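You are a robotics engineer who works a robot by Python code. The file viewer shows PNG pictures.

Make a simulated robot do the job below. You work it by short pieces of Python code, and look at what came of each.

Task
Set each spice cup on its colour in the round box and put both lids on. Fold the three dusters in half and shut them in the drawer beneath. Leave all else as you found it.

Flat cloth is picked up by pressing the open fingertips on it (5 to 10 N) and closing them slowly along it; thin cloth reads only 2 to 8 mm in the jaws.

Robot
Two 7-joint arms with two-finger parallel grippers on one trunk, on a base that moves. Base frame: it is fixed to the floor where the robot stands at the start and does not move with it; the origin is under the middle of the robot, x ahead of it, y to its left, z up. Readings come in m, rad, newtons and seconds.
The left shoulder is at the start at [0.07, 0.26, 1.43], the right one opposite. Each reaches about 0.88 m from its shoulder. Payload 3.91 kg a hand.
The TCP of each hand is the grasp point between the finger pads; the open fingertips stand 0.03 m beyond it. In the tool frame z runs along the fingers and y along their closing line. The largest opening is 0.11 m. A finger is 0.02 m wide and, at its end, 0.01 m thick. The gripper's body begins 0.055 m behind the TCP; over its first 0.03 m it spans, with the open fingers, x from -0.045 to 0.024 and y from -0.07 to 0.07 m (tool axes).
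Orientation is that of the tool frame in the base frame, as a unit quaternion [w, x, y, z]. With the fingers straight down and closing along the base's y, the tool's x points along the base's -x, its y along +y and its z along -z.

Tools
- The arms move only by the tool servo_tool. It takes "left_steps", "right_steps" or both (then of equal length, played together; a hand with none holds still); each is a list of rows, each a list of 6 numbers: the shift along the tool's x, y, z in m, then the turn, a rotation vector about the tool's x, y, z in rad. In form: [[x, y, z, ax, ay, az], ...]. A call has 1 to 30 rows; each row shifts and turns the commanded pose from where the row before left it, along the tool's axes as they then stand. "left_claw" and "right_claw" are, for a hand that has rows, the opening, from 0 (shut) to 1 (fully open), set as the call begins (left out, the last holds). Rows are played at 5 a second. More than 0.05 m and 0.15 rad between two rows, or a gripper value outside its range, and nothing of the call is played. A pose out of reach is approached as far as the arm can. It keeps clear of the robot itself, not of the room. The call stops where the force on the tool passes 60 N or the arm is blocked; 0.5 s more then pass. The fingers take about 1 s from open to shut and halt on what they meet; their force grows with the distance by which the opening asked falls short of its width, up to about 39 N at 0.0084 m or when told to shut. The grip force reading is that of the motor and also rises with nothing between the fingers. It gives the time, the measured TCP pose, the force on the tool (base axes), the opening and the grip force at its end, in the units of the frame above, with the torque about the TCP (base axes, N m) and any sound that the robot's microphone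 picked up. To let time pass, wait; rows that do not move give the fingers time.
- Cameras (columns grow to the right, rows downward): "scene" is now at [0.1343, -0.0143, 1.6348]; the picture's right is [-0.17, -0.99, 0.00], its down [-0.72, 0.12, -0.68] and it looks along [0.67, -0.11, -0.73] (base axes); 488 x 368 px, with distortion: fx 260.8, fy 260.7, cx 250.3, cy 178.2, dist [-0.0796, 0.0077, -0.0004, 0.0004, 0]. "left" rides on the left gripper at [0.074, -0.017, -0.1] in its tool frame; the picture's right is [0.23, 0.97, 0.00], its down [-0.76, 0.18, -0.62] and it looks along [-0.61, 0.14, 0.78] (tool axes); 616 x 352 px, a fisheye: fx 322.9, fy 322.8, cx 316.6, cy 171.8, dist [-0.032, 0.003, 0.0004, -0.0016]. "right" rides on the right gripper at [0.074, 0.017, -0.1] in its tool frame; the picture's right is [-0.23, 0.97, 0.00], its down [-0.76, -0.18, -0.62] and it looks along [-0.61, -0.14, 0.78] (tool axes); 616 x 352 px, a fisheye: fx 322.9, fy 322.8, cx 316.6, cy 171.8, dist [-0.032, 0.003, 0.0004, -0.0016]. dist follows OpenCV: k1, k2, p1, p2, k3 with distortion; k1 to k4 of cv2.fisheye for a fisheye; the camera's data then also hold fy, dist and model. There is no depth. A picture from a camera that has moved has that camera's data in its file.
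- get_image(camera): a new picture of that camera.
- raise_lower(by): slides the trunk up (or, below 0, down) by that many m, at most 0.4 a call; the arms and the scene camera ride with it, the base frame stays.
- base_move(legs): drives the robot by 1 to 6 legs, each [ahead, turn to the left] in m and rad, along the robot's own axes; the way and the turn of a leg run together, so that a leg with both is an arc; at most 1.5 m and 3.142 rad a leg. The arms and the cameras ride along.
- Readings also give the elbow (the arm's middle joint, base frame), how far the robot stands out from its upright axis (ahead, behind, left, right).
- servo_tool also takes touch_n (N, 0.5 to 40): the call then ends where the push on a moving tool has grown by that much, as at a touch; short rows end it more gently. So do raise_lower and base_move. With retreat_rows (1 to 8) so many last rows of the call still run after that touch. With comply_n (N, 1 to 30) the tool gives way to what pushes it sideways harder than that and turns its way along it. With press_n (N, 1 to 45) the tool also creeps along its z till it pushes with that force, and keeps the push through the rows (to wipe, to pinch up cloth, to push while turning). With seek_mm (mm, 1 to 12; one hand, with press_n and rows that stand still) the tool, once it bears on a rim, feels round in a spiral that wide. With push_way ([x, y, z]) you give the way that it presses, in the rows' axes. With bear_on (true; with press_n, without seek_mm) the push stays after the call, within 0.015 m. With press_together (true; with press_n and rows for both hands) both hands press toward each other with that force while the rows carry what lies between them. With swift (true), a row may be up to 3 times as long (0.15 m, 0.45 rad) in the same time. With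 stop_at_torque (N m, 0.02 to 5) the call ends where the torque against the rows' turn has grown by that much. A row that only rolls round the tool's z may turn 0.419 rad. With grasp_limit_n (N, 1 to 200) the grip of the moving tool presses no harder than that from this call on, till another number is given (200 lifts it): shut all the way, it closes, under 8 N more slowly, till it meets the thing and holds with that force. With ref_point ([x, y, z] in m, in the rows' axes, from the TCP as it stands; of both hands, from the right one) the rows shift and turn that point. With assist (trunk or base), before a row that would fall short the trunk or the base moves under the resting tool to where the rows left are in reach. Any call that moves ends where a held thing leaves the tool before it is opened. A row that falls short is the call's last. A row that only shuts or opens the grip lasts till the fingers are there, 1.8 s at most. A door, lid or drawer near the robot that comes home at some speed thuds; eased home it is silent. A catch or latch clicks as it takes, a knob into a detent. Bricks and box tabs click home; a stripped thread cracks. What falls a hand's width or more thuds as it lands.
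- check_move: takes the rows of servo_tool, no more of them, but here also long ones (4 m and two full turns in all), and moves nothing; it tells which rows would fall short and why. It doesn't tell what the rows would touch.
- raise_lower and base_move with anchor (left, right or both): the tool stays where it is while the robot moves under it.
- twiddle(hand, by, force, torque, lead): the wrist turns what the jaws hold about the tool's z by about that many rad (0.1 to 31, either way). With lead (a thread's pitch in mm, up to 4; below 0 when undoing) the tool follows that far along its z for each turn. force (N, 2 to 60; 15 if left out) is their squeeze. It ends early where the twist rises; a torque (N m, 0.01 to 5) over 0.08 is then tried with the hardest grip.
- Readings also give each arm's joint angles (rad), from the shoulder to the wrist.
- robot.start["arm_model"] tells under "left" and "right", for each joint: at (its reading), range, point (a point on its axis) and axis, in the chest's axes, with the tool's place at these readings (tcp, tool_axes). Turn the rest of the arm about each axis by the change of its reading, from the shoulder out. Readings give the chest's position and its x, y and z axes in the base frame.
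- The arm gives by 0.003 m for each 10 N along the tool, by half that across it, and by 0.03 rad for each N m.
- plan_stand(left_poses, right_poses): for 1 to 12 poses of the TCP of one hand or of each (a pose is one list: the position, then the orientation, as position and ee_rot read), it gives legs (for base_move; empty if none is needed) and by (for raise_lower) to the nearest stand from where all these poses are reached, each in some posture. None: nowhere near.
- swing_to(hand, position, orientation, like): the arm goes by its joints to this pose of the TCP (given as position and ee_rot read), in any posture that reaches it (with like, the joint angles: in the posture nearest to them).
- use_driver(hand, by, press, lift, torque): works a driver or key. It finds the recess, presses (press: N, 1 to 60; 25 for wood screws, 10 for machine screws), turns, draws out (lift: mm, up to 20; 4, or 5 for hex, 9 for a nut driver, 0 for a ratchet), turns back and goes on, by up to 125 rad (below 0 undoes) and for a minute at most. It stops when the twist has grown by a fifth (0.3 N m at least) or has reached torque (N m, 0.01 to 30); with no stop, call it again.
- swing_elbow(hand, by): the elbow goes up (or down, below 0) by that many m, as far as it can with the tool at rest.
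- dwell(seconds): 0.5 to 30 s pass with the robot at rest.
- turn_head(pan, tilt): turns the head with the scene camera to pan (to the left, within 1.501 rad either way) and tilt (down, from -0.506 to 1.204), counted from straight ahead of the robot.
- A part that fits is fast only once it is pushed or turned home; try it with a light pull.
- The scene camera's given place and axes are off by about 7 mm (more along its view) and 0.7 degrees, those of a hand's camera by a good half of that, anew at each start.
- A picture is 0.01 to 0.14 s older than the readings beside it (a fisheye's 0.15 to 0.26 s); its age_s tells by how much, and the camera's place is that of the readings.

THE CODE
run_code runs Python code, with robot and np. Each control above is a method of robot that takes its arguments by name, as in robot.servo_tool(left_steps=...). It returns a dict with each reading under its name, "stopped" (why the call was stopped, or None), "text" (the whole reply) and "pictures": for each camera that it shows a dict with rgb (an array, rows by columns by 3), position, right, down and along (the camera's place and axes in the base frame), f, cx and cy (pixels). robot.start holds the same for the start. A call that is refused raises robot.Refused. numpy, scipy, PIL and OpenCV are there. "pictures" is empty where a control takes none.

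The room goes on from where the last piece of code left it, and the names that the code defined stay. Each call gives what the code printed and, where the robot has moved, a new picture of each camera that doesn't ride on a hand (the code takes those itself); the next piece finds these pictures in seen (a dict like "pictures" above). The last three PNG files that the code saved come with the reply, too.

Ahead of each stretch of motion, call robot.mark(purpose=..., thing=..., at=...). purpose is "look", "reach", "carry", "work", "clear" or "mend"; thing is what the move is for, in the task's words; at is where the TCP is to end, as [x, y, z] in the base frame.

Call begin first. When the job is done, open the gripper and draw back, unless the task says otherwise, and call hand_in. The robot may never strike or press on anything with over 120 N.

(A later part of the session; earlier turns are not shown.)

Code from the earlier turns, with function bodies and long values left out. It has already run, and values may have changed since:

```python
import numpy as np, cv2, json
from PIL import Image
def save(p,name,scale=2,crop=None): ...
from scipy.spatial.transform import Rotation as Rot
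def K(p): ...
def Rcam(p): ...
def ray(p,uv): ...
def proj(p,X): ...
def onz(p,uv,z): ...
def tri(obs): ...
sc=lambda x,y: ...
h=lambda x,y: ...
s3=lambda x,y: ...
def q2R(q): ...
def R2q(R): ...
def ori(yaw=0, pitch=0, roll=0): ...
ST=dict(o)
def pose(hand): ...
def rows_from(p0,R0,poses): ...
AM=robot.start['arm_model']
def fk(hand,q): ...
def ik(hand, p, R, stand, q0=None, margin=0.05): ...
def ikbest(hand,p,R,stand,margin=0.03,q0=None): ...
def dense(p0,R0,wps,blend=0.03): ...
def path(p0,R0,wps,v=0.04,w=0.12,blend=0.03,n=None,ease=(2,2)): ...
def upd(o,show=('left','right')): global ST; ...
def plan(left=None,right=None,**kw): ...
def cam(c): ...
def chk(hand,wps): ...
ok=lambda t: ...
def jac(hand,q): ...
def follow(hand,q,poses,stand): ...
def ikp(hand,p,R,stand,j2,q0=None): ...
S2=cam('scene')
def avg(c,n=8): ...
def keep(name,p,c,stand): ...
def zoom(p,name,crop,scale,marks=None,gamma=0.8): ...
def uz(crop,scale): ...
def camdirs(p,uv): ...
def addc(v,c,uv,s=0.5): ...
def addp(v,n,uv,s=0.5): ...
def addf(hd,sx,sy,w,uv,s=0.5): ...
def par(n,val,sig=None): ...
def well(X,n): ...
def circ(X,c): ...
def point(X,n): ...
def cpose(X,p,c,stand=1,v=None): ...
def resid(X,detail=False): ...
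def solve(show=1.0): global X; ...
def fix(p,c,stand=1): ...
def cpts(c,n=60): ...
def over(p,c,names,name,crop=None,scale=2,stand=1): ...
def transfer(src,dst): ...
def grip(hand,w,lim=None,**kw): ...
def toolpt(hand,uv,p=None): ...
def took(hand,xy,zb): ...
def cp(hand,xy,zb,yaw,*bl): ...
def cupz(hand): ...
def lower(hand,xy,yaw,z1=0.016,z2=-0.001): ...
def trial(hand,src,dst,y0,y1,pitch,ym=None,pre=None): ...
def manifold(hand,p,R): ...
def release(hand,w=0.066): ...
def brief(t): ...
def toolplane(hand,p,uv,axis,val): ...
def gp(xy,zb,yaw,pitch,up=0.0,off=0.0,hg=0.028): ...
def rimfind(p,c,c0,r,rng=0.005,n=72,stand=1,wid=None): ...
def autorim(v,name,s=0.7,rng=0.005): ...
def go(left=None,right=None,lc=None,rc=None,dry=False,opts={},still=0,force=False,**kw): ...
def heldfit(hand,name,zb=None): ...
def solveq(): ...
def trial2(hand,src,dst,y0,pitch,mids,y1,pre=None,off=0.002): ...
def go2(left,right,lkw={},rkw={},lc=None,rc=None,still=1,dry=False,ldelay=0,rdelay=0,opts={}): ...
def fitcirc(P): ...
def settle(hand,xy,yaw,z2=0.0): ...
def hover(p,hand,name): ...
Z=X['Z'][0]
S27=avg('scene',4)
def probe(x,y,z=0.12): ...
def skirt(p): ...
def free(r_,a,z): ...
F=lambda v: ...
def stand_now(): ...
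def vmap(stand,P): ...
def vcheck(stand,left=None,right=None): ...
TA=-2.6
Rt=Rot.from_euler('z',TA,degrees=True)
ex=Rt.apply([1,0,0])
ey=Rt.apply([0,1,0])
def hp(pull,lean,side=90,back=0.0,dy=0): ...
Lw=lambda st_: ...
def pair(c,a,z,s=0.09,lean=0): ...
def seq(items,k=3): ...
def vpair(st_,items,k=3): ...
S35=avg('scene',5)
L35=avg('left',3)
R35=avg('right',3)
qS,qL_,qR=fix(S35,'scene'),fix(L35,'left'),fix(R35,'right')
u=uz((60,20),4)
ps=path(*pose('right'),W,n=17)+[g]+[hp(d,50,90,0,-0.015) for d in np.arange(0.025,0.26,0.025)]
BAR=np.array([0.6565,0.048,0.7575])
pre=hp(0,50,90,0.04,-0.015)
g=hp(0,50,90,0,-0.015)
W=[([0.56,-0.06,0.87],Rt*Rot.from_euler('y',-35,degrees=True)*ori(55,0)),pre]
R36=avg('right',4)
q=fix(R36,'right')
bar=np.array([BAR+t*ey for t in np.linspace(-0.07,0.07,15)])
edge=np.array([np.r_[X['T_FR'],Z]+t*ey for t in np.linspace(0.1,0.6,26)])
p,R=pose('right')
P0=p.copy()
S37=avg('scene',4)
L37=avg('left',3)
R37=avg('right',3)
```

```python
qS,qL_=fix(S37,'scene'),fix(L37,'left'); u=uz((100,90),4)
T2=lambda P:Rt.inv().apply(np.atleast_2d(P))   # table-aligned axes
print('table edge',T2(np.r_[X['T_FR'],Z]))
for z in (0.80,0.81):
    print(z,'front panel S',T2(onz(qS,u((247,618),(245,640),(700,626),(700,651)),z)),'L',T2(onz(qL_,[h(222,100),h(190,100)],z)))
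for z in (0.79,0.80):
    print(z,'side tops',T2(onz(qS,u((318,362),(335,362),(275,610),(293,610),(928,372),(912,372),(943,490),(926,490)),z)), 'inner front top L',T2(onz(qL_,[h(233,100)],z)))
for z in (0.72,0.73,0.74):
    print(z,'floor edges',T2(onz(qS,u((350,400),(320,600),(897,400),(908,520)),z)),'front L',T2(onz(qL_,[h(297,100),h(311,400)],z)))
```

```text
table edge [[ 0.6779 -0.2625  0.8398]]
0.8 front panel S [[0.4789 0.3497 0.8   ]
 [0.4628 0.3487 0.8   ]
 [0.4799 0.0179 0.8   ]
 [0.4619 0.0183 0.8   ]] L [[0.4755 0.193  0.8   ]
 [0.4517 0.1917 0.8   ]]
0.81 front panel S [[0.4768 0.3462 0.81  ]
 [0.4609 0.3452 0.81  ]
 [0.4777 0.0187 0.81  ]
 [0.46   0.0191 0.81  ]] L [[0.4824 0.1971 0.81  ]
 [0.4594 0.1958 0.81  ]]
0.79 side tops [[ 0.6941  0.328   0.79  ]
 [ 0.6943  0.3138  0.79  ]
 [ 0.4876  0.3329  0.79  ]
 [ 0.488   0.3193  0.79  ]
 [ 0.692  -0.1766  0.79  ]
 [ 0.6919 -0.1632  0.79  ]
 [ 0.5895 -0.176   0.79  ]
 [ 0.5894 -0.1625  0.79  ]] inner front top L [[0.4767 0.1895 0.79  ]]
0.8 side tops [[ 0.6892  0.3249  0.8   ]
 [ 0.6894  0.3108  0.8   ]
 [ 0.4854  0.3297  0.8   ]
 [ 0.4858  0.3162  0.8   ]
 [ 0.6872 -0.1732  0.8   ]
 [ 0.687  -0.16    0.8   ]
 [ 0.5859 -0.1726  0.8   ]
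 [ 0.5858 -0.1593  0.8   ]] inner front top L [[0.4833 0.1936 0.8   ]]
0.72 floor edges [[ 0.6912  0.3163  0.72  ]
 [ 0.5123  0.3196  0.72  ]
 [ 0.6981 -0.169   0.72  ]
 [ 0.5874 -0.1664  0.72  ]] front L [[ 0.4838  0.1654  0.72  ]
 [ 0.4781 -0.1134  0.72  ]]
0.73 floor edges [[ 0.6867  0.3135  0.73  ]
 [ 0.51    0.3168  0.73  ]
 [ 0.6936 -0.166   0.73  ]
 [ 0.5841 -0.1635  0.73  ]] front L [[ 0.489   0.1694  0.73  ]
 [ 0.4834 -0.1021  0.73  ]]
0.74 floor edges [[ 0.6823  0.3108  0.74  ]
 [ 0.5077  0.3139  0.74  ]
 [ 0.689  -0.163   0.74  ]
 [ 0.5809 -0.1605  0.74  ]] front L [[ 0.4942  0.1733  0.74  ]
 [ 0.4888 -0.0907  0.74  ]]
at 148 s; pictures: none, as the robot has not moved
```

```python
DU={'teal':(np.array([0.8466,0.1205]),-4.3),'purple':(np.array([0.8333,-0.1545]),-2.1),'orange':(np.array([0.8615,0.3945]),-2.2)}
st_=(0.369,0.066,-0.024,1.378); c,a=DU['teal']
PLt,PRt=vmap(st_,pair(c,a,0.905))
p,R=pose('right'); zt=R.apply([0,0,1])
WR=[(p-0.035*zt+[0.004,0,0],R,0.01),([0.43,0.02,0.90],Rt*Rot.from_euler('y',-25,degrees=True)*ori(90,0),0.05),(PRt[0]+[-0.03,0,0.005],PRt[1]),PRt]
WL=[PLt]
go2(WL,WR,dict(v=0.01),dict(v=0.04,w=0.12,ease=(2,2)),dry=True,still=0)
print(PLt[0],PRt[0])
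```

```text
rows 9 13
right hand would fall short: row 6, 7, 8, 9, 10, 11, 12, 13 (row 6: the arm would meet the robot's body; short by 0.004 m and 0.017 rad; another posture of the arm reaches the last pose; with assist the robot looks for a place from which the rows are in reach)
[0.6757 0.2152 0.9351] [0.6623 0.0358 0.9351]
at 148 s; pictures: scene
```

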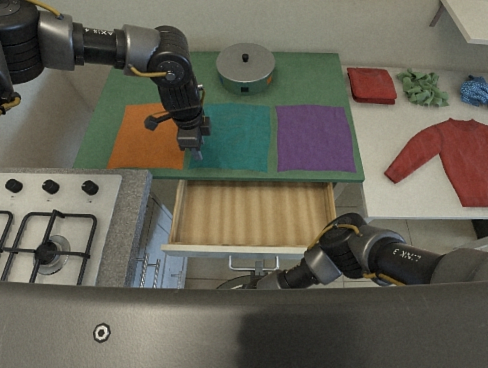

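```python
for mid,lean in (([0.43,-0.06,0.88],25),([0.43,-0.10,0.88],20),([0.46,-0.04,0.87],10),([0.45,-0.12,0.90],10),([0.43,-0.03,0.86],5)):
    WR=[(p-0.035*zt+[0.004,0,0],R,0.01),(mid,Rt*Rot.from_euler('y',-lean,degrees=True)*ori(90,0),0.06),PRt]
    print(mid,lean); go2(WL,WR,dict(v=0.01),dict(v=0.04,w=0.12,ease=(2,2)),dry=True,still=0)
```

```text
[0.43, -0.06, 0.88] 25
rows 9 13
every row is in reach
[0.43, -0.1, 0.88] 20
rows 9 14
every row is in reach
[0.46, -0.04, 0.87] 10
rows 9 15
every row is in reach
[0.45, -0.12, 0.9] 10
rows 9 15
every row is in reach
[0.43, -0.03, 0.86] 5
rows 9 16
every row is in reach
at 148 s; pictures: scene
```

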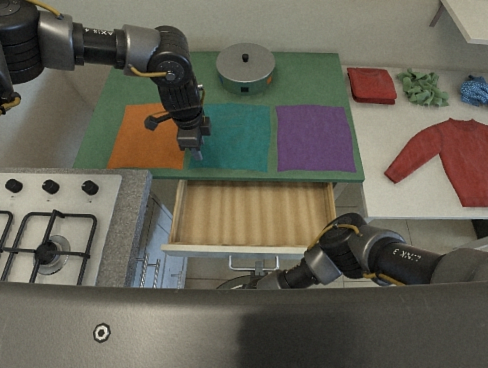

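```python
robot.mark(purpose="clear",thing="drawer handle",at=[float(v) for v in PRt[0]])
dl=R.inv().apply(0.006*ex)
upd(robot.servo_tool(right_steps=[[*map(float,dl),0,0,0],[0]*6],right_claw=0.032/0.11),['right'])
p,R=pose('right'); zt=R.apply([0,0,1])
WR=[(p-0.035*zt,R,0.01),([0.43,-0.06,0.88],Rt*Rot.from_euler('y',-25,degrees=True)*ori(90,0),0.06),PRt]
robot.mark(purpose="reach",thing="teal duster",at=[0.84,0.031,0.872])
go2(WL,WR,dict(v=0.01),dict(v=0.04,w=0.12,ease=(2,2)),still=0,ldelay=4,lc=0.036)
o=upd(robot.base_move(legs=[[0.18,0.0]])); print(o['robot x, y, heading'])
S38=avg('scene',4); L38=avg('left',3); R38=avg('right',3); save(L38,'l0.png',2); save(R38,'r0.png',2); zoom(S38,'s0.png',(40,40,460,290),3)
```

```text
t 149.0 stopped: None chest [0.1903, 0.0706, 1.378] {"right joints allow a turn about the tool's z of": [1.92, -1.047]}
  right [0.4117, 0.0442, 0.7671] [0.294, -0.624, 0.657, -0.305] F [0.2, 0.9, -0.3] T [-0.08, -0.01, -0.11] w 0.0316 gf 0.0 el [0.425, -0.135, 1.045] q [0.525, -0.098, -2.257, 1.433, -0.871, -1.833, 1.574]
rows 13 13
t 152.8 stopped: None chest [0.1897, 0.0701, 1.3768] {"left joints allow a turn about the tool's z of": [4.363, -1.745], "right joints allow a turn about the tool's z of": [0.349, 0.0]}
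  left [0.6758, 0.2153, 0.9352] [-0.001, 0.731, 0.683, 0.001] F [0.3, 0.0, 0.5] T [0.0, 0.04, 0.0] w 0.0356 gf 0.0 el [0.633, 0.409, 1.324] q [1.47, 0.312, -2.087, 1.669, -1.037, -0.148, 1.299]
  right [0.6627, 0.0374, 0.9345] [-0.004, -0.682, 0.731, 0.001] F [0.0, 0.6, 0.0] T [-0.08, 0.02, -0.01] w 0.0316 gf 0.0 el [0.415, -0.123, 1.04] q [0.379, -0.143, -0.644, 1.555, 0.307, -1.967, -1.164]
t 155.7 stopped: None chest [0.3708, 0.0658, 1.3774] {}
  left [0.855, 0.2122, 0.9343] [-0.002, 0.733, 0.68, 0.001] F [0.6, 0.2, 0.5] T [-0.03, 0.07, 0.0] w 0.0356 gf 0.0 el [0.811, 0.406, 1.325] q [1.468, 0.312, -2.089, 1.669, -1.035, -0.148, 1.292]
  right [0.8428, 0.0333, 0.9332] [-0.004, -0.683, 0.731, 0.001] F [0.0, 0.1, -0.1] T [-0.02, -0.01, -0.01] w 0.0316 gf 0.2 el [0.608, -0.139, 1.046] q [0.424, -0.105, -0.768, 1.534, 0.576, -1.983, -1.318]
[0.3677, 0.0658, -0.022]
at 156 s; pictures: scene, l0.png, r0.png, s0.png
```

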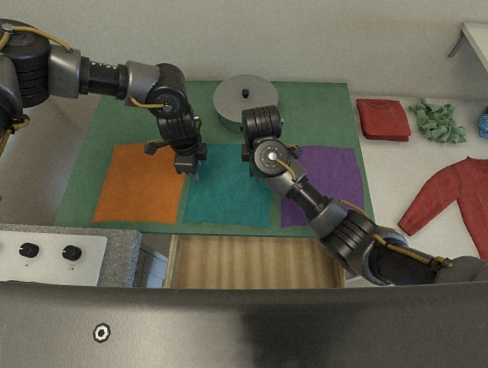

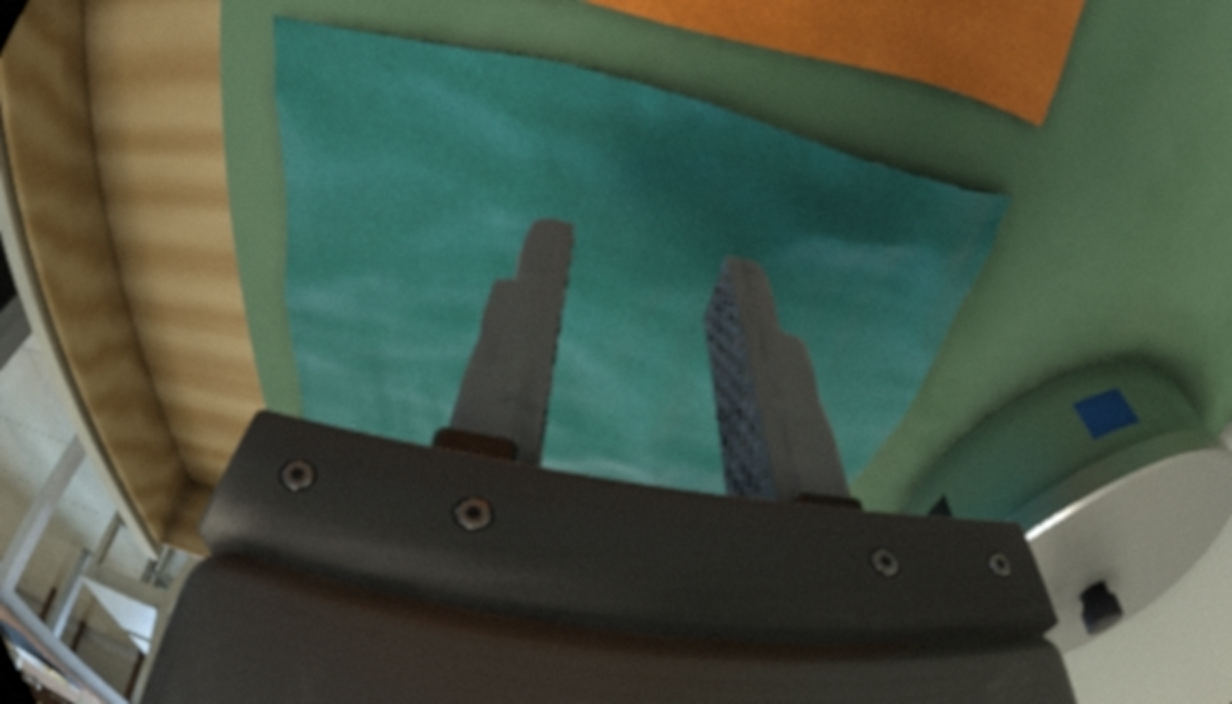

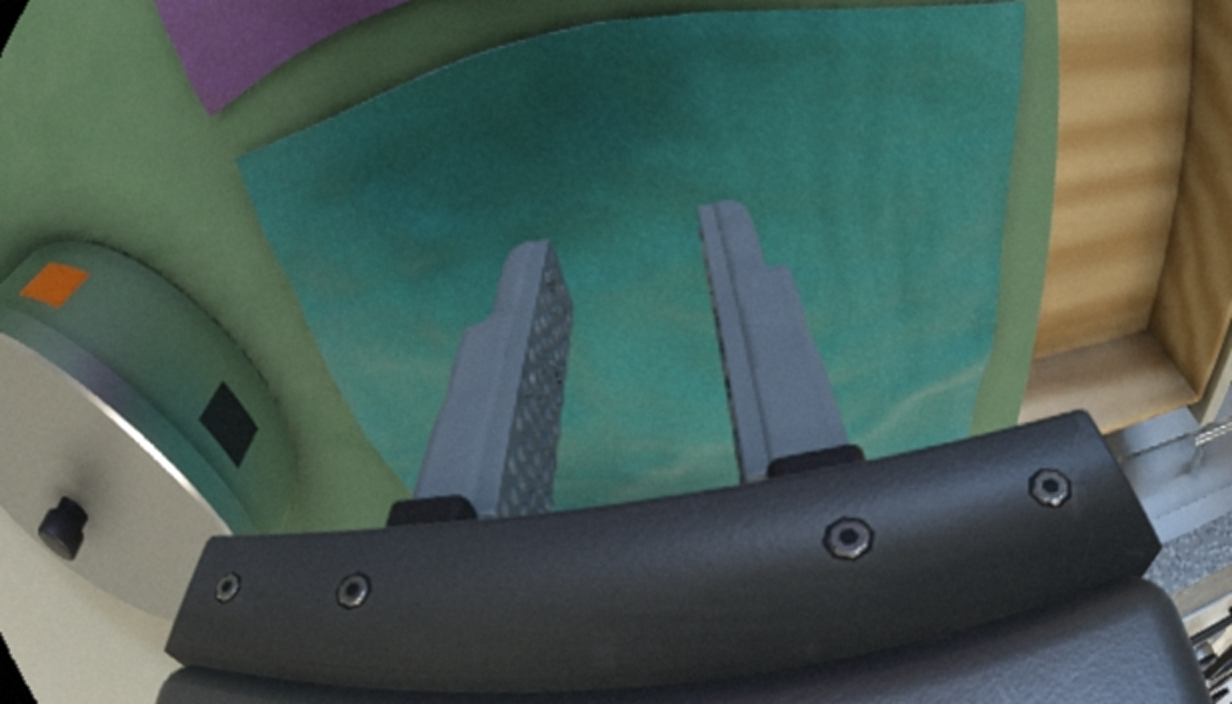

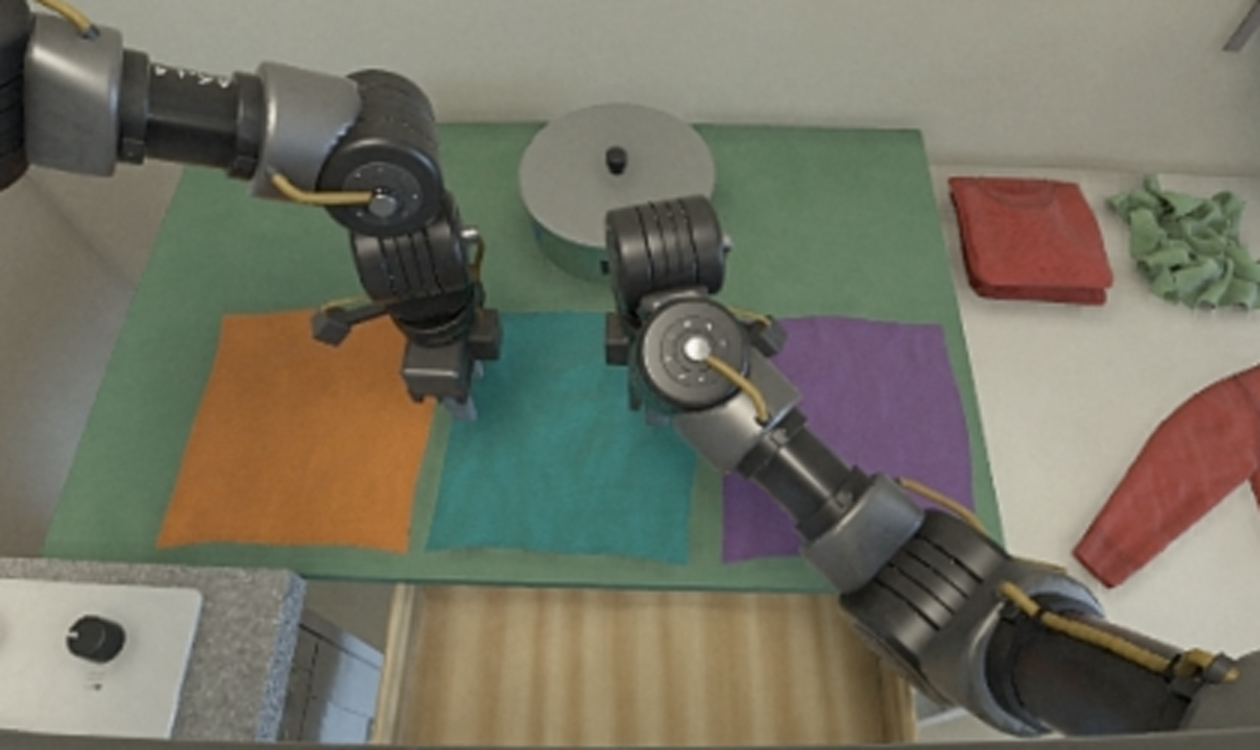

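```python
def topview(p,c,z,u0,u1,v0,v1,res=0.001):
    q=fix(p,c); U,V=np.meshgrid(np.arange(u1,u0,-res),np.arange(v1,v0,-res),indexing='ij')
    P=Rt.apply(np.c_[U.ravel(),V.ravel(),np.full(U.size,z)]); uv=proj(q,P).reshape(*U.shape,2).astype(np.float32)
    return cv2.remap(p['rgb'],uv[...,0],uv[...,1],cv2.INTER_CUBIC),U,V
tv,U,V=topview(S2,'scene',Z+0.002,0.66,1.05,-0.3,0.62); tv4,_,_=topview(S27,'scene',Z+0.002,0.66,1.05,-0.3,0.62); tv5,_,_=topview(S37,'scene',Z+0.002,0.66,1.05,-0.3,0.62)
def grid(im,u1,v1,s=1.5):
    im=cv2.resize(im,None,fx=s,fy=s,interpolation=cv2.INTER_CUBIC)
    for uu in np.arange(np.floor(u1*20)/20,u1-im.shape[0]/s/1000,-0.05):
        y=int((u1-uu)*1000*s); cv2.line(im,(0,y),(12,y),(255,255,255),1); cv2.putText(im,f'{uu:.2f}',(14,y+4),0,0.4,(255,255,255),1)
        for vv in np.arange(np.floor(v1*20)/20,v1-im.shape[1]/s/1000,-0.05): cv2.circle(im,(int((v1-vv)*1000*s),y),1,(255,255,255),-1)
    for vv in np.arange(np.floor(v1*20)/20,v1-im.shape[1]/s/1000,-0.05):
        x=int((v1-vv)*1000*s); cv2.putText(im,f'{vv:.2f}',(x-15,12),0,0.4,(255,255,255),1)
    return im
Image.fromarray(np.vstack([grid(tv4,1.05,0.62),grid(tv5,1.05,0.62)])).save('t0.png')
c,a=DU['teal']
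def wp(u_,v_): return Rt.apply([u_,v_,0])[:2]
items=[(c,a,0.84),(c,a,0.975),(wp(0.70,0.077),TA,0.965),(wp(0.655,0.077),TA,0.865),(wp(0.52,0.077),TA,0.745)]
P=[pair(c,a,0.84)]+seq(items,6)
print(robot.check_move(left_steps=rows_from(*pose('left'),[p[0] for p in P]),right_steps=rows_from(*pose('right'),[p[1] for p in P]))['text'])
```

```text
right hand would fall short: row 1, 5, 6, 7, 8, 9, 10, 11, 12, 13, 14, 15, 16, 17, 18, 19, 20, 21 (row 1: the arm would meet the robot's body; short by 0.01 m and 0.0 rad; another posture of the arm reaches the last pose; with assist the robot looks for a place from which the rows are in reach)
at 156 s; pictures: scene, t0.png
```

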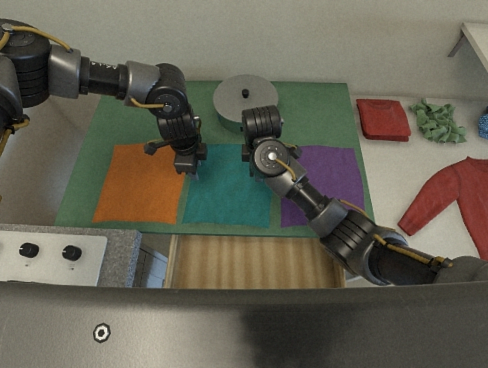

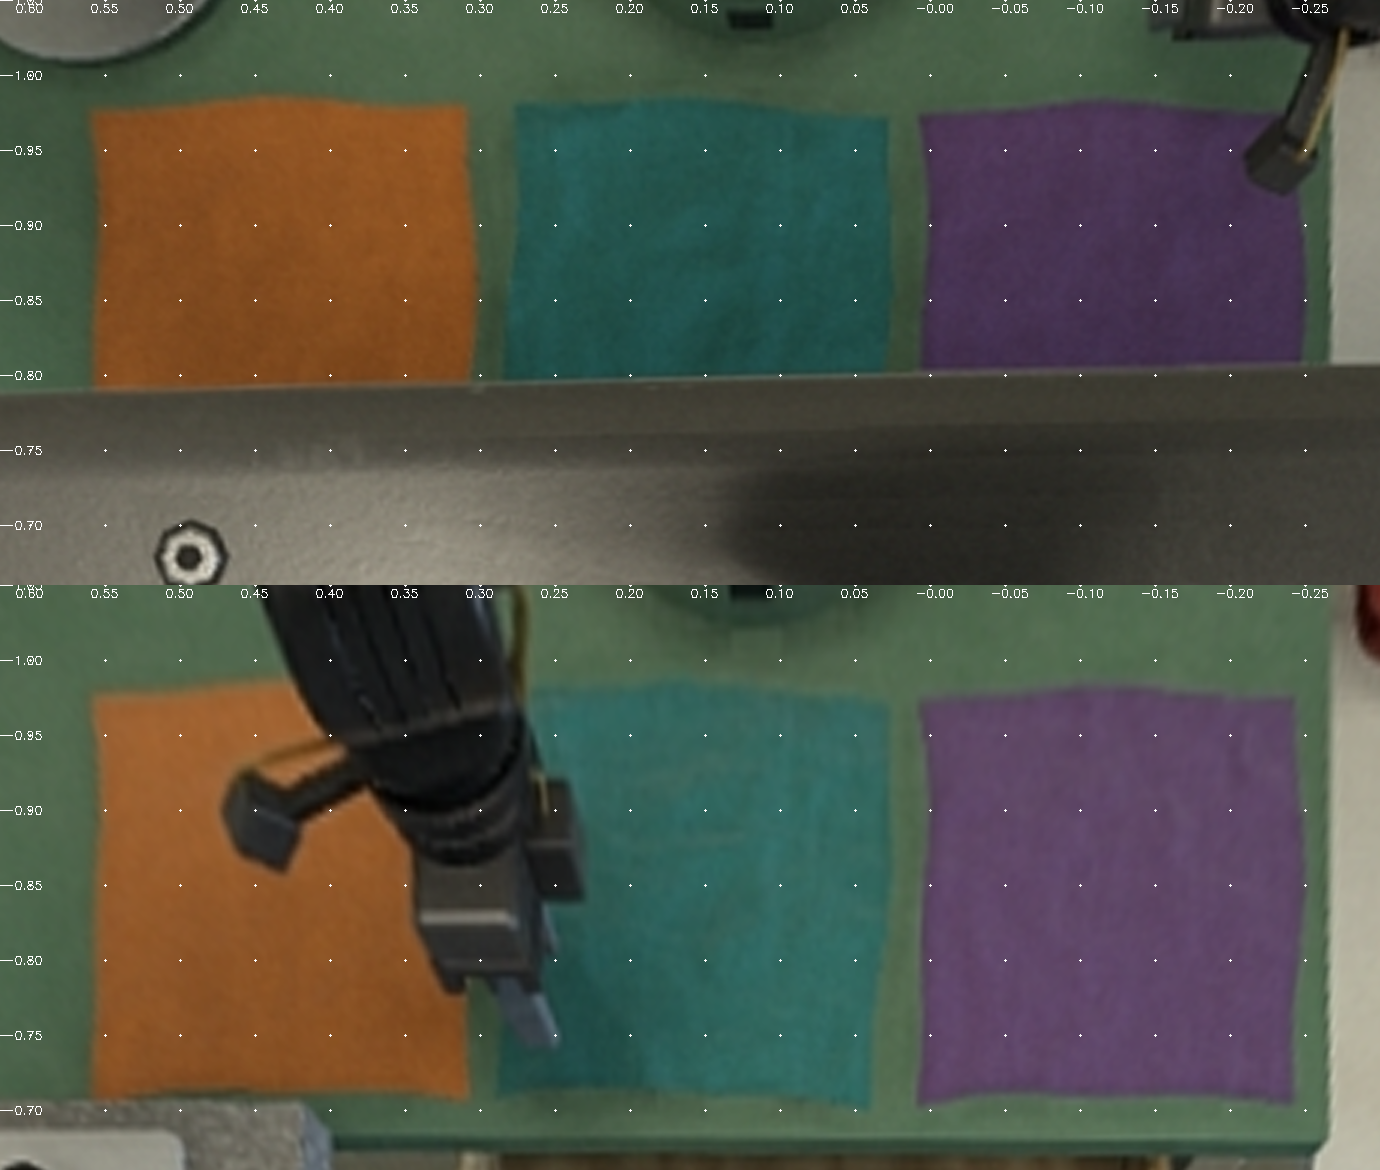

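```python
def nullwalk(hand,q,sign,n=200,ds=0.04):
    q=np.array(q,float); rg=np.array(AM[hand]['range']); a0,B0,_=fk(hand,q); prev=None; out=[]
    for i in range(n):
        a,B,P,J=jac(hand,q); nv=np.linalg.svd(J)[2][-1]
        if prev is None: nv*=sign*np.sign(nv[2])
        elif nv@prev<0: nv=-nv
        prev=nv; e=np.r_[a0-a,Rot.from_matrix(B0@B.T).as_rotvec()]
        q=q+ds*nv+np.linalg.pinv(J)@e
        if (q<rg[:,0]).any() or (q>rg[:,1]).any(): break
        out.append((q.copy(),P[3]))
    return out
qr=np.array(ST['right_joint angles'])
for sgn in (1,-1):
    w=nullwalk('right',qr,sgn); print(sgn,len(w))
    for q_,el in w[::max(1,len(w)//5)]+w[-1:]: print('  ',np.round(q_,2),el)
DU={'teal':(wp(0.8445,0.154),-5.1),'purple':(wp(0.842,-0.123),-2.6),'orange':(wp(0.845,0.430),-2.6)}
c,a=DU['teal']
for zt_ in (0.86,0.905):
  tgt=pair(c,a,zt_)[1]
  for seed in ([1.3,0.0,-1.9,1.3,-1.1,-0.1,1.1],[1.0,0.1,-1.4,1.3,-1.3,-0.6,1.0]):
    qh,e,er,el=ik('right',*tgt,stand_now(),seed); print(zt_,np.round(qh,2),e,er,el)
  for t in np.linspace(0,1,7):
    a_,B_,P_=fk('right',qr*(1-t)+qh*t); print('    ',Rot.from_euler('z',stand_now()[2]).apply(a_)+ST['chest position'],np.round(B_[:,2],2))
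```

```text
1 42
   [ 0.42 -0.11 -0.75  1.54  0.54 -1.98 -1.3 ] [ 0.2441 -0.1991 -0.3316]
   [ 0.37 -0.14 -0.64  1.56  0.29 -1.96 -1.16] [ 0.2302 -0.1893 -0.3366]
   [ 0.34 -0.19 -0.52  1.56  0.04 -1.96 -1.01] [ 0.2193 -0.1769 -0.3388]
   [ 0.32 -0.23 -0.4   1.56 -0.22 -1.96 -0.87] [ 0.2118 -0.1624 -0.3382]
   [ 0.31 -0.29 -0.28  1.54 -0.47 -1.97 -0.73] [ 0.2078 -0.1463 -0.3347]
   [ 0.31 -0.35 -0.16  1.52 -0.72 -2.   -0.58] [ 0.2074 -0.129  -0.3285]
   [ 0.31 -0.36 -0.14  1.51 -0.75 -2.   -0.57] [ 0.2076 -0.1268 -0.3275]
-1 6
   [ 0.43 -0.1  -0.78  1.53  0.61 -1.99 -1.34] [ 0.2441 -0.1991 -0.3316]
   [ 0.44 -0.1  -0.8   1.53  0.64 -1.99 -1.35] [ 0.246  -0.2002 -0.3308]
   [ 0.44 -0.09 -0.81  1.52  0.67 -1.99 -1.37] [ 0.248  -0.2012 -0.3299]
   [ 0.45 -0.09 -0.83  1.52  0.7  -2.   -1.39] [ 0.25   -0.2022 -0.329 ]
   [ 0.46 -0.09 -0.84  1.52  0.73 -2.   -1.41] [ 0.252  -0.2031 -0.3281]
   [ 0.46 -0.08 -0.86  1.51  0.76 -2.   -1.42] [ 0.2541 -0.204  -0.327 ]
   [ 0.46 -0.08 -0.86  1.51  0.76 -2.   -1.42] [ 0.2541 -0.204  -0.327 ]
0.86 [ 1.26  0.02 -1.9   1.33 -1.17 -0.23  1.39] 1.408185772397074e-07 4.278769532699143e-06 [ 0.7926 -0.1819  1.251 ]
0.86 [ 1.06  0.05 -1.52  1.26 -1.42 -0.48  1.22] 2.061630393952289e-07 6.055461312861178e-06 [ 0.7676 -0.1923  1.1948]
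     [0.8432 0.0339 0.9341] [-0.01 -0.   -1.  ]
     [0.9083 0.0603 0.9561] [ 0.34 -0.08 -0.94]
     [0.944  0.1079 0.9738] [ 0.57  0.02 -0.82]
     [0.9432 0.1513 0.9691] [ 0.61  0.2  -0.77]
     [0.9152 0.1607 0.9398] [ 0.48  0.31 -0.82]
     [0.8772 0.1176 0.9037] [ 0.25  0.25 -0.94]
     [0.8426 0.0259 0.89  ] [ 0.  0. -1.]
0.905 [ 1.34  0.04 -1.87  1.45 -1.24 -0.19  1.48] 2.3099495647145455e-07 5.569572999947709e-06 [ 0.8021 -0.1898  1.2812]
0.905 [ 1.21  0.07 -1.64  1.4  -1.42 -0.34  1.39] 3.712954614016535e-07 9.173043015848043e-06 [ 0.7896 -0.1974  1.2422]
     [0.8432 0.0339 0.9341] [-0.01 -0.   -1.  ]
     [0.9181 0.0695 0.9742] [ 0.4  -0.06 -0.92]
     [0.9533 0.1298 1.0099] [ 0.64  0.1  -0.76]
     [0.9439 0.1827 1.0153] [ 0.65  0.33 -0.69]
     [0.9077 0.1915 0.9862] [ 0.48  0.44 -0.76]
     [0.8694 0.1363 0.9466] [ 0.23  0.33 -0.92]
     [0.8426 0.0259 0.935 ] [ 0.  0. -1.]
at 156 s; pictures: none, as the robot has not moved
```

```python
c,a=DU['teal']
for lean in (10,15,20,25):
  for zt_,dx in ((0.87,0),(0.87,0.03)):
    tgt=pair(c+[dx,0],a,zt_,lean=lean)[1]
    ps=path(*pose('right'),[tgt],n=6); q1=follow('right',qr,ps,stand_now())[-1][0]
    w=nullwalk('right',q1,-1,300)
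    hi=max(w,key=lambda t:t[1][2]) if w else None
    print(lean,zt_,dx,np.round(q1,2),'->',len(w),np.round(hi[0],2),round(hi[1][2]-w[0][1][2],3),brief(chk('right',ps)))
```

```text
10 0.87 0 [ 0.35 -0.03 -0.88  1.59  0.61 -1.76 -1.23] -> 27 [ 0.52 -0.03 -1.19  1.44  1.45 -1.88 -1.78] 0.026 OK
10 0.87 0.03 [ 0.38 -0.08 -0.79  1.49  0.59 -1.72 -1.3 ] -> 28 [ 0.51 -0.13 -1.01  1.3   1.45 -1.79 -1.95] 0.023 OK
15 0.87 0 [ 0.35  0.02 -0.97  1.63  0.62 -1.71 -1.16] -> 27 [ 0.51 -0.01 -1.25  1.49  1.46 -1.8  -1.73] 0.023 OK
15 0.87 0.03 [ 0.37 -0.03 -0.88  1.54  0.61 -1.66 -1.24] -> 28 [ 0.48 -0.11 -1.04  1.37  1.45 -1.69 -1.92] 0.019 OK
20 0.87 0 [ 0.37  0.08 -1.08  1.67  0.64 -1.65 -1.07] -> 26 [ 0.49  0.01 -1.3   1.54  1.44 -1.71 -1.65] 0.017 OK
20 0.87 0.03 [ 0.38  0.02 -0.97  1.58  0.63 -1.61 -1.17] -> 29 [ 0.43 -0.11 -1.05  1.42  1.46 -1.58 -1.92] 0.013 OK
25 0.87 0 [ 0.41  0.13 -1.21  1.7   0.66 -1.6  -0.96] -> 26 [ 0.49  0.04 -1.37  1.57  1.45 -1.62 -1.59] 0.01 OK
25 0.87 0.03 [ 0.4   0.07 -1.09  1.61  0.65 -1.55 -1.08] -> 32 [ 0.4  -0.06 -1.09  1.49  1.34 -1.49 -1.76] 0.003 OK
at 156 s; pictures: scene
```

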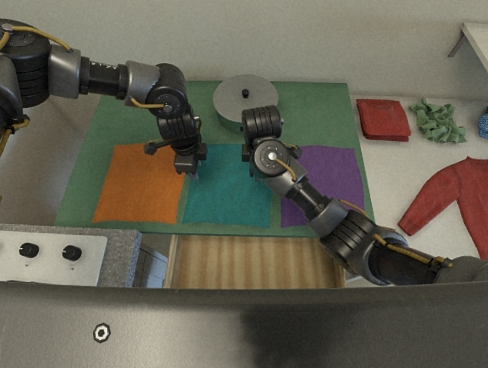

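```python
for dz in (0.0,0.05):
 st2=(*stand_now()[:3],stand_now()[3]+dz)
 for dirn in (0,35,70):
  for lean in (0,10,20,30):
    if lean==0 and dirn: continue
    R0_=pair(c,a,0.87)[1][1]; ax=np.array([np.sin(np.radians(dirn)),-np.cos(np.radians(dirn)),0])
    R_=Rot.from_rotvec(ax*np.radians(lean))*R0_; tip=pair(c,a,0.87)[1][0]-[0,0,0.03]
    tgt=(tip-0.03*R_.apply([0,0,1]),R_)
    p0_,R00=pose('right'); ps=path(p0_+[0,0,dz],R00,[tgt],n=6); q1=follow('right',qr,ps,st2)[-1][0]
    res=[]
    for sg in (1,-1):
        w=nullwalk('right',q1,sg,160,0.05)
        if w: hi=max(w,key=lambda t:t[1][2]); res.append((round(hi[1][2]-w[0][1][2],3),np.round(hi[0],2).tolist(),round(min(t[0][1] for t in w),2)))
    print(dz,dirn,lean,np.round(q1,2),max(res))
```

```text
0.0 0 0 [ 0.37 -0.11 -0.73  1.47  0.59 -1.88 -1.35] (np.float64(0.024), [0.54, -0.09, -1.05, 1.31, 1.35, -2.0, -1.84], np.float64(-0.11))
0.0 0 10 [ 0.34 -0.03 -0.86  1.6   0.61 -1.76 -1.25] (np.float64(0.025), [0.52, -0.03, -1.17, 1.44, 1.46, -1.87, -1.81], np.float64(-0.03))
0.0 0 20 [ 0.34  0.07 -1.03  1.68  0.64 -1.62 -1.11] (np.float64(0.015), [0.45, 0.0, -1.22, 1.56, 1.45, -1.67, -1.73], np.float64(0.0))
0.0 0 30 [ 0.43  0.18 -1.3   1.73  0.71 -1.51 -0.9 ] (np.float64(0.284), [1.5, -0.29, -2.55, 1.72, -0.85, -0.67, 2.12], np.float64(-0.29))
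0.0 35 10 [ 0.27 -0.09 -0.69  1.62  0.61 -1.73 -1.4 ] (np.float64(0.022), [0.29, -0.36, 0.06, 1.47, -1.44, -1.83, -0.07], np.float64(-0.36))
0.0 35 20 [ 0.13 -0.12 -0.58  1.72  0.6  -1.55 -1.52] (np.float64(0.015), [0.23, -0.21, -0.64, 1.6, 1.44, -1.53, -2.28], np.float64(-0.21))
0.0 35 30 [-0.04 -0.3  -0.31  1.8   0.45 -1.34 -1.73] (np.float64(0.302), [1.5, 0.0, -2.56, 1.81, -0.28, -0.71, 1.61], np.float64(-0.29))
0.0 70 10 [ 0.26 -0.15 -0.55  1.58  0.6  -1.78 -1.52] (np.float64(0.023), [0.28, -0.4, 0.16, 1.48, -1.22, -1.85, -0.36], np.float64(-0.4))
0.0 70 20 [ 0.16 -0.27 -0.3   1.65  0.59 -1.69 -1.76] (np.float64(0.01), [0.31, -0.21, -0.54, 1.51, 1.45, -1.77, -2.35], np.float64(-0.27))
0.0 70 30 [ 0.11 -0.4   0.01  1.69  0.57 -1.64 -2.07] (np.float64(0.003), [0.24, -0.33, -0.17, 1.56, 1.43, -1.69, -2.7], np.float64(-0.4))
0.05 0 0 [ 0.33 -0.16 -0.65  1.33  0.57 -1.7  -1.41] (np.float64(0.027), [0.43, -0.28, -0.7, 1.07, 1.45, -1.65, -2.21], np.float64(-0.28))
0.05 0 10 [ 0.27 -0.09 -0.77  1.45  0.6  -1.58 -1.33] (np.float64(0.279), [1.44, -0.21, -2.54, 1.45, -0.64, -0.2, 1.78], np.float64(-0.21))
0.05 0 20 [ 0.24  0.   -0.92  1.54  0.64 -1.44 -1.22] (np.float64(0.277), [1.42, -0.24, -2.57, 1.53, -0.68, -0.46, 1.88], np.float64(-0.24))
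0.05 0 30 [ 0.28  0.1  -1.15  1.57  0.72 -1.31 -1.07] (np.float64(0.252), [1.35, -0.25, -2.55, 1.57, -0.8, -0.72, 1.96], np.float64(-0.25))
0.05 35 10 [ 0.21 -0.15 -0.58  1.48  0.58 -1.56 -1.48] (np.float64(0.283), [1.45, -0.14, -2.55, 1.48, -0.51, -0.2, 1.71], np.float64(-0.15))
0.05 35 20 [ 0.07 -0.22 -0.42  1.59  0.5  -1.37 -1.61] (np.float64(0.279), [1.42, -0.07, -2.56, 1.6, -0.39, -0.46, 1.66], np.float64(-0.21))
0.05 35 30 [-0.07 -0.38 -0.14  1.66  0.26 -1.18 -1.74] (np.float64(0.242), [1.36, 0.02, -2.56, 1.66, -0.22, -0.7, 1.48], np.float64(-0.36))
0.05 70 10 [ 0.21 -0.22 -0.44  1.44  0.56 -1.61 -1.59] (np.float64(0.033), [0.33, -0.4, -0.32, 1.23, 1.45, -1.44, -2.54], np.float64(-0.4))
0.05 70 20 [ 0.13 -0.36 -0.15  1.51  0.5  -1.52 -1.83] (np.float64(0.261), [1.42, 0.03, -2.56, 1.53, -0.23, -0.2, 1.53], np.float64(-0.35))
0.05 70 30 [ 0.12 -0.4   0.21  1.57  0.35 -1.5  -2.05] (np.float64(0.238), [1.36, 0.26, -2.56, 1.58, -0.12, -0.27, 1.29], np.float64(-0.4))
at 156 s; pictures: none, as the robot has not moved
```

```python
def seq(items,k=3):
    out=[]
    for A,B_ in zip(items[:-1],items[1:]):
        A=list(A)+[0]*(4-len(A)); B_=list(B_)+[0]*(4-len(B_))
        for t in np.linspace(0,1,k+1)[1:]: out.append(pair(np.array(A[0])*(1-t)+np.array(B_[0])*t,A[1]*(1-t)+B_[1]*t,A[2]*(1-t)+B_[2]*t,lean=A[3]*(1-t)+B_[3]*t))
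    return out
def job(c,a,lean): return [(c,a,0.84,0),(c,a,0.97,lean),(wp(0.70,0.077),TA,0.96,lean),(wp(0.655,0.077),TA,0.865,lean*0.6),(wp(0.52,0.077),TA,0.745,0)]
def vjob(st_,n,lean):
    c,a=DU[n]; P=[pair(c,a,0.88),pair(c,a,0.86),pair(c,a,0.84)]+seq(job(c,a,lean),6)
    return vcheck(st_,left=[p[0] for p in P],right=[p[1] for p in P])
for zc in (1.378,1.43):
  for lean in (15,25,35):
    print(zc,lean,[(n,th,vjob((0.371,0.066,th,zc),n,lean)) for n,th in (('teal',-0.022),('teal',0.12),('purple',-0.25),('orange',0.45))])
```

```text
1.378 15 [('teal', -0.022, 'right 3-15 the arm would meet the 0.005 (other posture)'), ('teal', 0.12, 'right 9-27 joint 6 at its end (1  0.018 (other posture)'), ('purple', -0.25, 'right 14-15 joint 6 at its end (1  0.011 (other posture)'), ('orange', 0.45, 'left  12-20 the arm would meet the 0.062 (other posture) | right 1-20 the arm would meet the 0.034 (other posture)')]
1.378 25 [('teal', -0.022, 'right 3-15 the arm would meet the 0.005 (other posture)'), ('teal', 0.12, 'right 8-27 the arm would meet the 0.008 (other posture)'), ('purple', -0.25, 'left  14-19 joint 2, 7 at its end  0.006 (other posture) | right 15-27 the arm would meet the 0.029 (other posture)'), ('orange', 0.45, 'left  11-17 the arm would meet the 0.004 (other posture) | right 1-17 the arm would meet the 0.034 (other posture)')]
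1.378 35 [('teal', -0.022, 'left  13-15 joint 2, 3, 5 at its e 0.007 (other posture) | right 3-15 the arm would meet the 0.005 (other posture)'), ('teal', 0.12, 'left  14-18 joint 2, 5 at its end  0.017 (other posture) | right 8-27 the arm would meet the 0.019 (other posture)'), ('purple', -0.25, 'left  12-22 joint 2, 5 at its end  0.011 (other posture) | right 15-18 the arm would meet the 0.038 (other posture)'), ('orange', 0.45, 'left  11-18 the arm would meet the 0.005 (other posture) | right 1-18 the arm would meet the 0.034 (other posture)')]
1.43 15 [('teal', -0.022, 'right 1-16 the arm would meet the 0.019 (other posture)'), ('teal', 0.12, 'right 12-19 the arm would meet the 0.023 (other posture)'), ('purple', -0.25, 'OK'), ('orange', 0.45, 'left  3-12 joint 3 at its end (1  0.008 (other posture) | right 1-12 the arm would meet the 0.069 (other posture)')]
1.43 25 [('teal', -0.022, 'right 1-18 the arm would meet the 0.019 (other posture)'), ('teal', 0.12, 'right 10-24 the arm would meet the 0.012 (other posture)'), ('purple', -0.25, 'left  15-17 joint 5, 7 at its end  0.029 (other posture)'), ('orange', 0.45, 'left  3-12 joint 3 at its end (1  0.008 (other posture) | right 1-12 the arm would meet the 0.069 (other posture)')]
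1.43 35 [('teal', -0.022, 'left  13-18 joint 3, 5 at its end  0.008 (other posture) | right 1-4 the arm would meet the 0.019 (other posture)'), ('teal', 0.12, 'left  15-16 joint 2, 5 at its end  0.03 (other posture)'), ('purple', -0.25, 'left  13-21 joint 2, 5 at its end  0.032 (other posture) | right 15-15 the arm would meet the 0.033 (other posture)'), ('orange', 0.45, 'left  3-11 joint 3 at its end (1  0.008 (other posture) | right 1-15 the arm would meet the 0.069 (other posture)')]
at 156 s; pictures: scene
```

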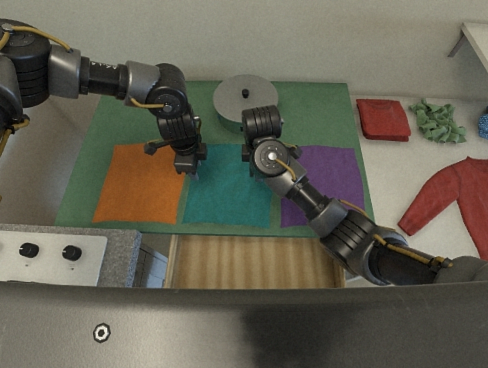

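```python
for lean,dx,dy in ((35,0,0),(35,0.03,-0.05),(30,0.05,-0.05),(40,0.02,-0.06),(28,0.08,-0.08)):
    tgt=pair(c+[dx,dy],a,0.875,lean=lean)[1]
    ps=path(*pose('right'),[tgt],n=6); q1=follow('right',qr,ps,stand_now())[-1][0]
    print(lean,dx,dy,np.round(q1,2),brief(chk('right',ps)))
    for sg in (1,-1):
        w=nullwalk('right',q1,sg,200,0.05)
        if len(w)>45:
            for q_,el in w[::len(w)//8]: print('     ',np.round(q_,2),round(el[2]-w[0][1][2],3))
        else: print('     short',len(w),round(w[-1][1][2]-w[0][1][2],3))
```

```text
35 0 0 [ 0.6   0.21 -1.59  1.73  0.73 -1.55 -0.66] OK
      [ 0.6   0.22 -1.58  1.74  0.69 -1.55 -0.63] 0.0
      [ 0.59  0.24 -1.52  1.76  0.42 -1.55 -0.42] 0.0
      [ 0.58  0.25 -1.44  1.77  0.15 -1.55 -0.22] -0.0
      [ 0.57  0.25 -1.37  1.77 -0.13 -1.55 -0.01] -0.001
      [ 0.56  0.24 -1.29  1.76 -0.41 -1.55  0.19] -0.002
      [ 0.56  0.21 -1.23  1.74 -0.68 -1.55  0.4 ] -0.003
      [ 0.57  0.18 -1.18  1.71 -0.95 -1.55  0.61] -0.002
      [ 0.58  0.14 -1.15  1.67 -1.2  -1.55  0.84] 0.0
      [ 0.61  0.1  -1.15  1.63 -1.45 -1.54  1.08] 0.006
     short 20 -0.006
35 0.03 -0.05 [ 0.47  0.28 -1.32  1.75  0.73 -1.45 -0.91] OK
      [ 0.47  0.28 -1.32  1.75  0.69 -1.45 -0.87] 0.0
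      [ 0.5   0.33 -1.27  1.78  0.25 -1.46 -0.47] 0.009
      [ 0.52  0.34 -1.2   1.78 -0.2  -1.46 -0.09] 0.016
      [ 0.57  0.32 -1.16  1.75 -0.65 -1.45  0.31] 0.024
      [ 0.66  0.29 -1.2   1.71 -1.05 -1.42  0.73] 0.039
      [ 0.83  0.25 -1.42  1.67 -1.29 -1.31  1.18] 0.076
      [ 1.08  0.18 -1.8   1.68 -1.27 -1.13  1.52] 0.138
      [ 1.3   0.04 -2.19  1.7  -1.11 -0.94  1.8 ] 0.206
      [ 1.48 -0.19 -2.55  1.73 -0.9  -0.78  2.06] 0.266
      [ 0.46  0.27 -1.32  1.74  0.76 -1.45 -0.94] 0.0
      [ 0.45  0.24 -1.31  1.72  0.93 -1.44 -1.12] -0.005
      [ 0.42  0.2  -1.28  1.7   1.09 -1.41 -1.31] -0.011
      [ 0.37  0.15 -1.22  1.69  1.21 -1.37 -1.5 ] -0.018
      [ 0.31  0.09 -1.11  1.67  1.28 -1.32 -1.68] -0.026
      [ 0.24  0.01 -0.98  1.67  1.3  -1.24 -1.85] -0.034
      [ 0.17 -0.07 -0.83  1.67  1.28 -1.16 -1.99] -0.038
      [ 0.11 -0.17 -0.68  1.68  1.23 -1.07 -2.13] -0.037
      [ 0.05 -0.28 -0.54  1.69  1.16 -0.99 -2.25] -0.031
      [ 0.01 -0.39 -0.39  1.7   1.08 -0.92 -2.36] -0.019
30 0.05 -0.05 [ 0.37  0.16 -1.03  1.68  0.66 -1.46 -1.13] OK
      [ 0.37  0.17 -1.02  1.68  0.62 -1.46 -1.1 ] 0.0
      [ 0.38  0.21 -0.97  1.71  0.17 -1.48 -0.7 ] 0.004
      [ 0.41  0.23 -0.9   1.7  -0.28 -1.47 -0.31] 0.01
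      [ 0.46  0.22 -0.87  1.67 -0.72 -1.46  0.09] 0.019
      [ 0.57  0.22 -0.93  1.62 -1.1  -1.41  0.52] 0.038
      [ 0.76  0.24 -1.2   1.58 -1.29 -1.26  0.95] 0.078
      [ 1.    0.23 -1.59  1.59 -1.25 -1.06  1.26] 0.139
      [ 1.24  0.14 -1.99  1.62 -1.1  -0.87  1.53] 0.208
      [ 1.45 -0.04 -2.37  1.65 -0.89 -0.7   1.78] 0.274
     short 39 0.006
40 0.02 -0.06 [ 0.63  0.35 -1.64  1.79  0.82 -1.44 -0.69] OK
      [ 0.62  0.35 -1.64  1.78  0.86 -1.44 -0.73] 0.0
      [ 0.58  0.31 -1.62  1.76  1.05 -1.42 -0.95] -0.01
      [ 0.52  0.27 -1.54  1.74  1.21 -1.39 -1.17] -0.023
      [ 0.43  0.22 -1.41  1.72  1.3  -1.32 -1.39] -0.039
      [ 0.32  0.16 -1.24  1.72  1.32 -1.24 -1.58] -0.056
      [ 0.21  0.08 -1.05  1.73  1.28 -1.15 -1.75] -0.068
      [ 0.11 -0.01 -0.86  1.74  1.21 -1.06 -1.9 ] -0.075
      [ 0.02 -0.13 -0.68  1.75  1.12 -0.97 -2.04] -0.075
      [-0.05 -0.26 -0.51  1.77  1.01 -0.89 -2.17] -0.066
      [ 0.63  0.35 -1.64  1.79  0.79 -1.45 -0.66] 0.0
      [ 0.67  0.39 -1.62  1.82  0.39 -1.46 -0.29] 0.013
      [ 0.69  0.41 -1.55  1.82 -0.03 -1.46  0.06] 0.021
      [ 0.72  0.39 -1.49  1.81 -0.45 -1.46  0.42] 0.027
      [ 0.76  0.35 -1.47  1.78 -0.84 -1.44  0.79] 0.034
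      [ 0.85  0.29 -1.55  1.74 -1.18 -1.4   1.2 ] 0.052
      [ 1.03  0.2  -1.81  1.72 -1.32 -1.28  1.59] 0.092
      [ 1.23  0.06 -2.15  1.73 -1.25 -1.11  1.89] 0.15
      [ 1.4  -0.15 -2.49  1.76 -1.09 -0.95  2.15] 0.205
28 0.08 -0.08 [ 0.31  0.09 -0.76  1.62  0.59 -1.43 -1.33] OK
      [ 0.31  0.1  -0.76  1.62  0.56 -1.43 -1.3 ] 0.0
      [ 0.33  0.15 -0.73  1.65  0.13 -1.45 -0.89] 0.004
      [ 0.37  0.18 -0.69  1.64 -0.32 -1.44 -0.49] 0.011
      [ 0.44  0.21 -0.7   1.6  -0.74 -1.42 -0.07] 0.023
      [ 0.57  0.24 -0.83  1.55 -1.07 -1.34  0.37] 0.049
      [ 0.78  0.3  -1.15  1.53 -1.19 -1.17  0.77] 0.095
      [ 1.02  0.3  -1.55  1.54 -1.14 -0.97  1.08] 0.156
      [ 1.26  0.23 -1.96  1.57 -0.99 -0.78  1.34] 0.222
      [ 1.46  0.06 -2.36  1.6  -0.79 -0.62  1.6 ] 0.285
     short 33 0.02
at 156 s; pictures: scene
```

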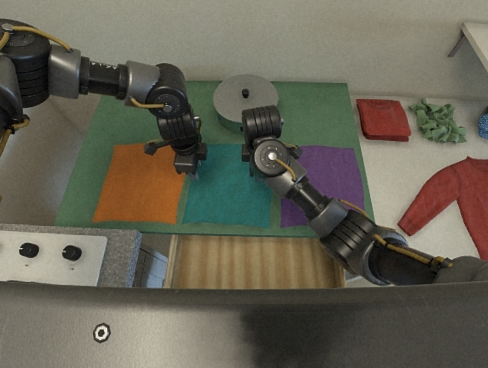

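```python
robot.mark(purpose="reach",thing="teal duster",at=[float(v) for v in pair(c,a,0.842)[1][0]])
go(right=[pair(c+[0.04,-0.05],a,0.877,lean=35)[1]],w=0.13,rc=0.036,ease=(1,1))
upd(robot.swing_elbow(hand='right',by=0.19),['right'])
P=[pair(c,a,0.87),pair(c,a,0.855),pair(c,a,0.84)]+seq(job(c,a,0),6)
print(robot.check_move(left_steps=rows_from(*pose('left'),[p[0] for p in P]),right_steps=rows_from(*pose('right'),[p[1] for p in P]))['text'])
```

```text
t 157.5 stopped: None chest [0.368, 0.0661, 1.3775] {"right joints allow a turn about the tool's z of": [2.094, -4.887]}
  right [0.8635, -0.0222, 0.9027] [0.203, -0.645, 0.703, -0.222] F [0.6, 0.4, -0.1] T [-0.06, 0.07, -0.06] w 0.0356 gf 0.1 el [0.601, -0.268, 1.045] q [0.449, 0.257, -1.251, 1.726, 0.688, -1.438, -0.941]
t 160.0 stopped: None chest [0.3684, 0.0663, 1.3771] {'right hand out of reach, approached as far as the arm can': 'row 1'}
  right [0.8637, -0.0222, 0.9024] [0.203, -0.645, 0.703, -0.222] F [0.1, 0.8, 0.0] T [-0.1, 0.02, -0.07] w 0.0356 gf 0.0 el [0.717, -0.268, 1.137] q [0.862, 0.253, -1.44, 1.656, -1.243, -1.276, 1.138]
every row is in reach
at 160 s; pictures: scene
```

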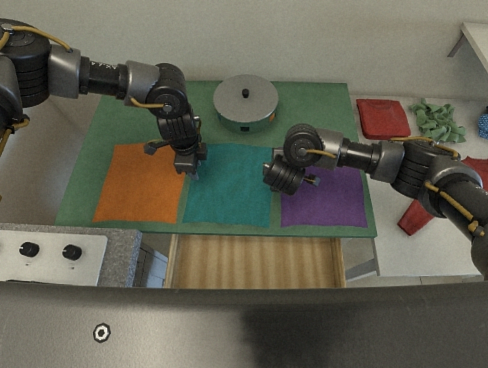

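```python
PLt,PRt=pair(c,a,Z+0.007); PL1,PR1=pair(c,a,Z+0.03)
go2([PLt],[PR1,PRt],dict(v=0.012),dict(w=0.12,v=0.02),still=0)
robot.mark(purpose="work",thing="teal duster",at=[float(v) for v in PRt[0]-[0,0,0.006]])
z6=[[0]*6]
upd(robot.servo_tool(left_steps=z6*6,right_steps=z6*6,press_n=7))
L40=avg('left',2); R40=avg('right',2); save(L40,'l0.png',2); save(R40,'r0.png',2)
```

```text
rows 7 9
t 162.1 stopped: None chest [0.3681, 0.0656, 1.3774] {"left joints allow a turn about the tool's z of": [4.363, -2.094], "right joints allow a turn about the tool's z of": [1.92, -4.712]}
  left [0.8583, 0.2047, 0.8769] [-0.001, 0.736, 0.677, 0.001] F [0.3, 0.5, 0.2] T [-0.06, 0.04, 0.0] w 0.0356 gf 0.1 el [0.806, 0.385, 1.282] q [1.356, 0.255, -2.128, 1.494, -0.951, -0.164, 1.189]
  right [0.8431, 0.0259, 0.877] [0.002, -0.674, 0.739, 0.001] F [0.0, 0.0, 0.2] T [0.0, 0.0, 0.0] w 0.0356 gf 0.1 el [0.77, -0.189, 1.206] q [1.11, 0.04, -1.658, 1.232, -1.306, -0.398, 1.227]
t 163.4 stopped: None chest [0.3666, 0.0659, 1.3776] {"left joints allow a turn about the tool's z of": [4.363, -2.094], "right joints allow a turn about the tool's z of": [1.92, -4.712]}
  left [0.8586, 0.2051, 0.8712] [-0.001, 0.735, 0.678, 0.003] F [1.1, 2.9, 8.6] T [0.05, 0.05, -0.01] w 0.0356 gf 0.1 el [0.805, 0.383, 1.277] q [1.344, 0.248, -2.129, 1.471, -0.944, -0.164, 1.176]
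    {'left_mean force': [0.71, 1.39, 3.55]}
  right [0.8424, 0.0253, 0.8713] [0.001, -0.674, 0.739, 0.0] F [0.5, -0.3, 8.0] T [-0.13, 0.09, 0.0] w 0.0356 gf 0.0 el [0.769, -0.188, 1.203] q [1.1, 0.038, -1.663, 1.213, -1.29, -0.401, 1.206]
    {'right_mean force': [0.14, 0.0, 3.47]}
at 163 s; pictures: scene, l0.png, r0.png
```

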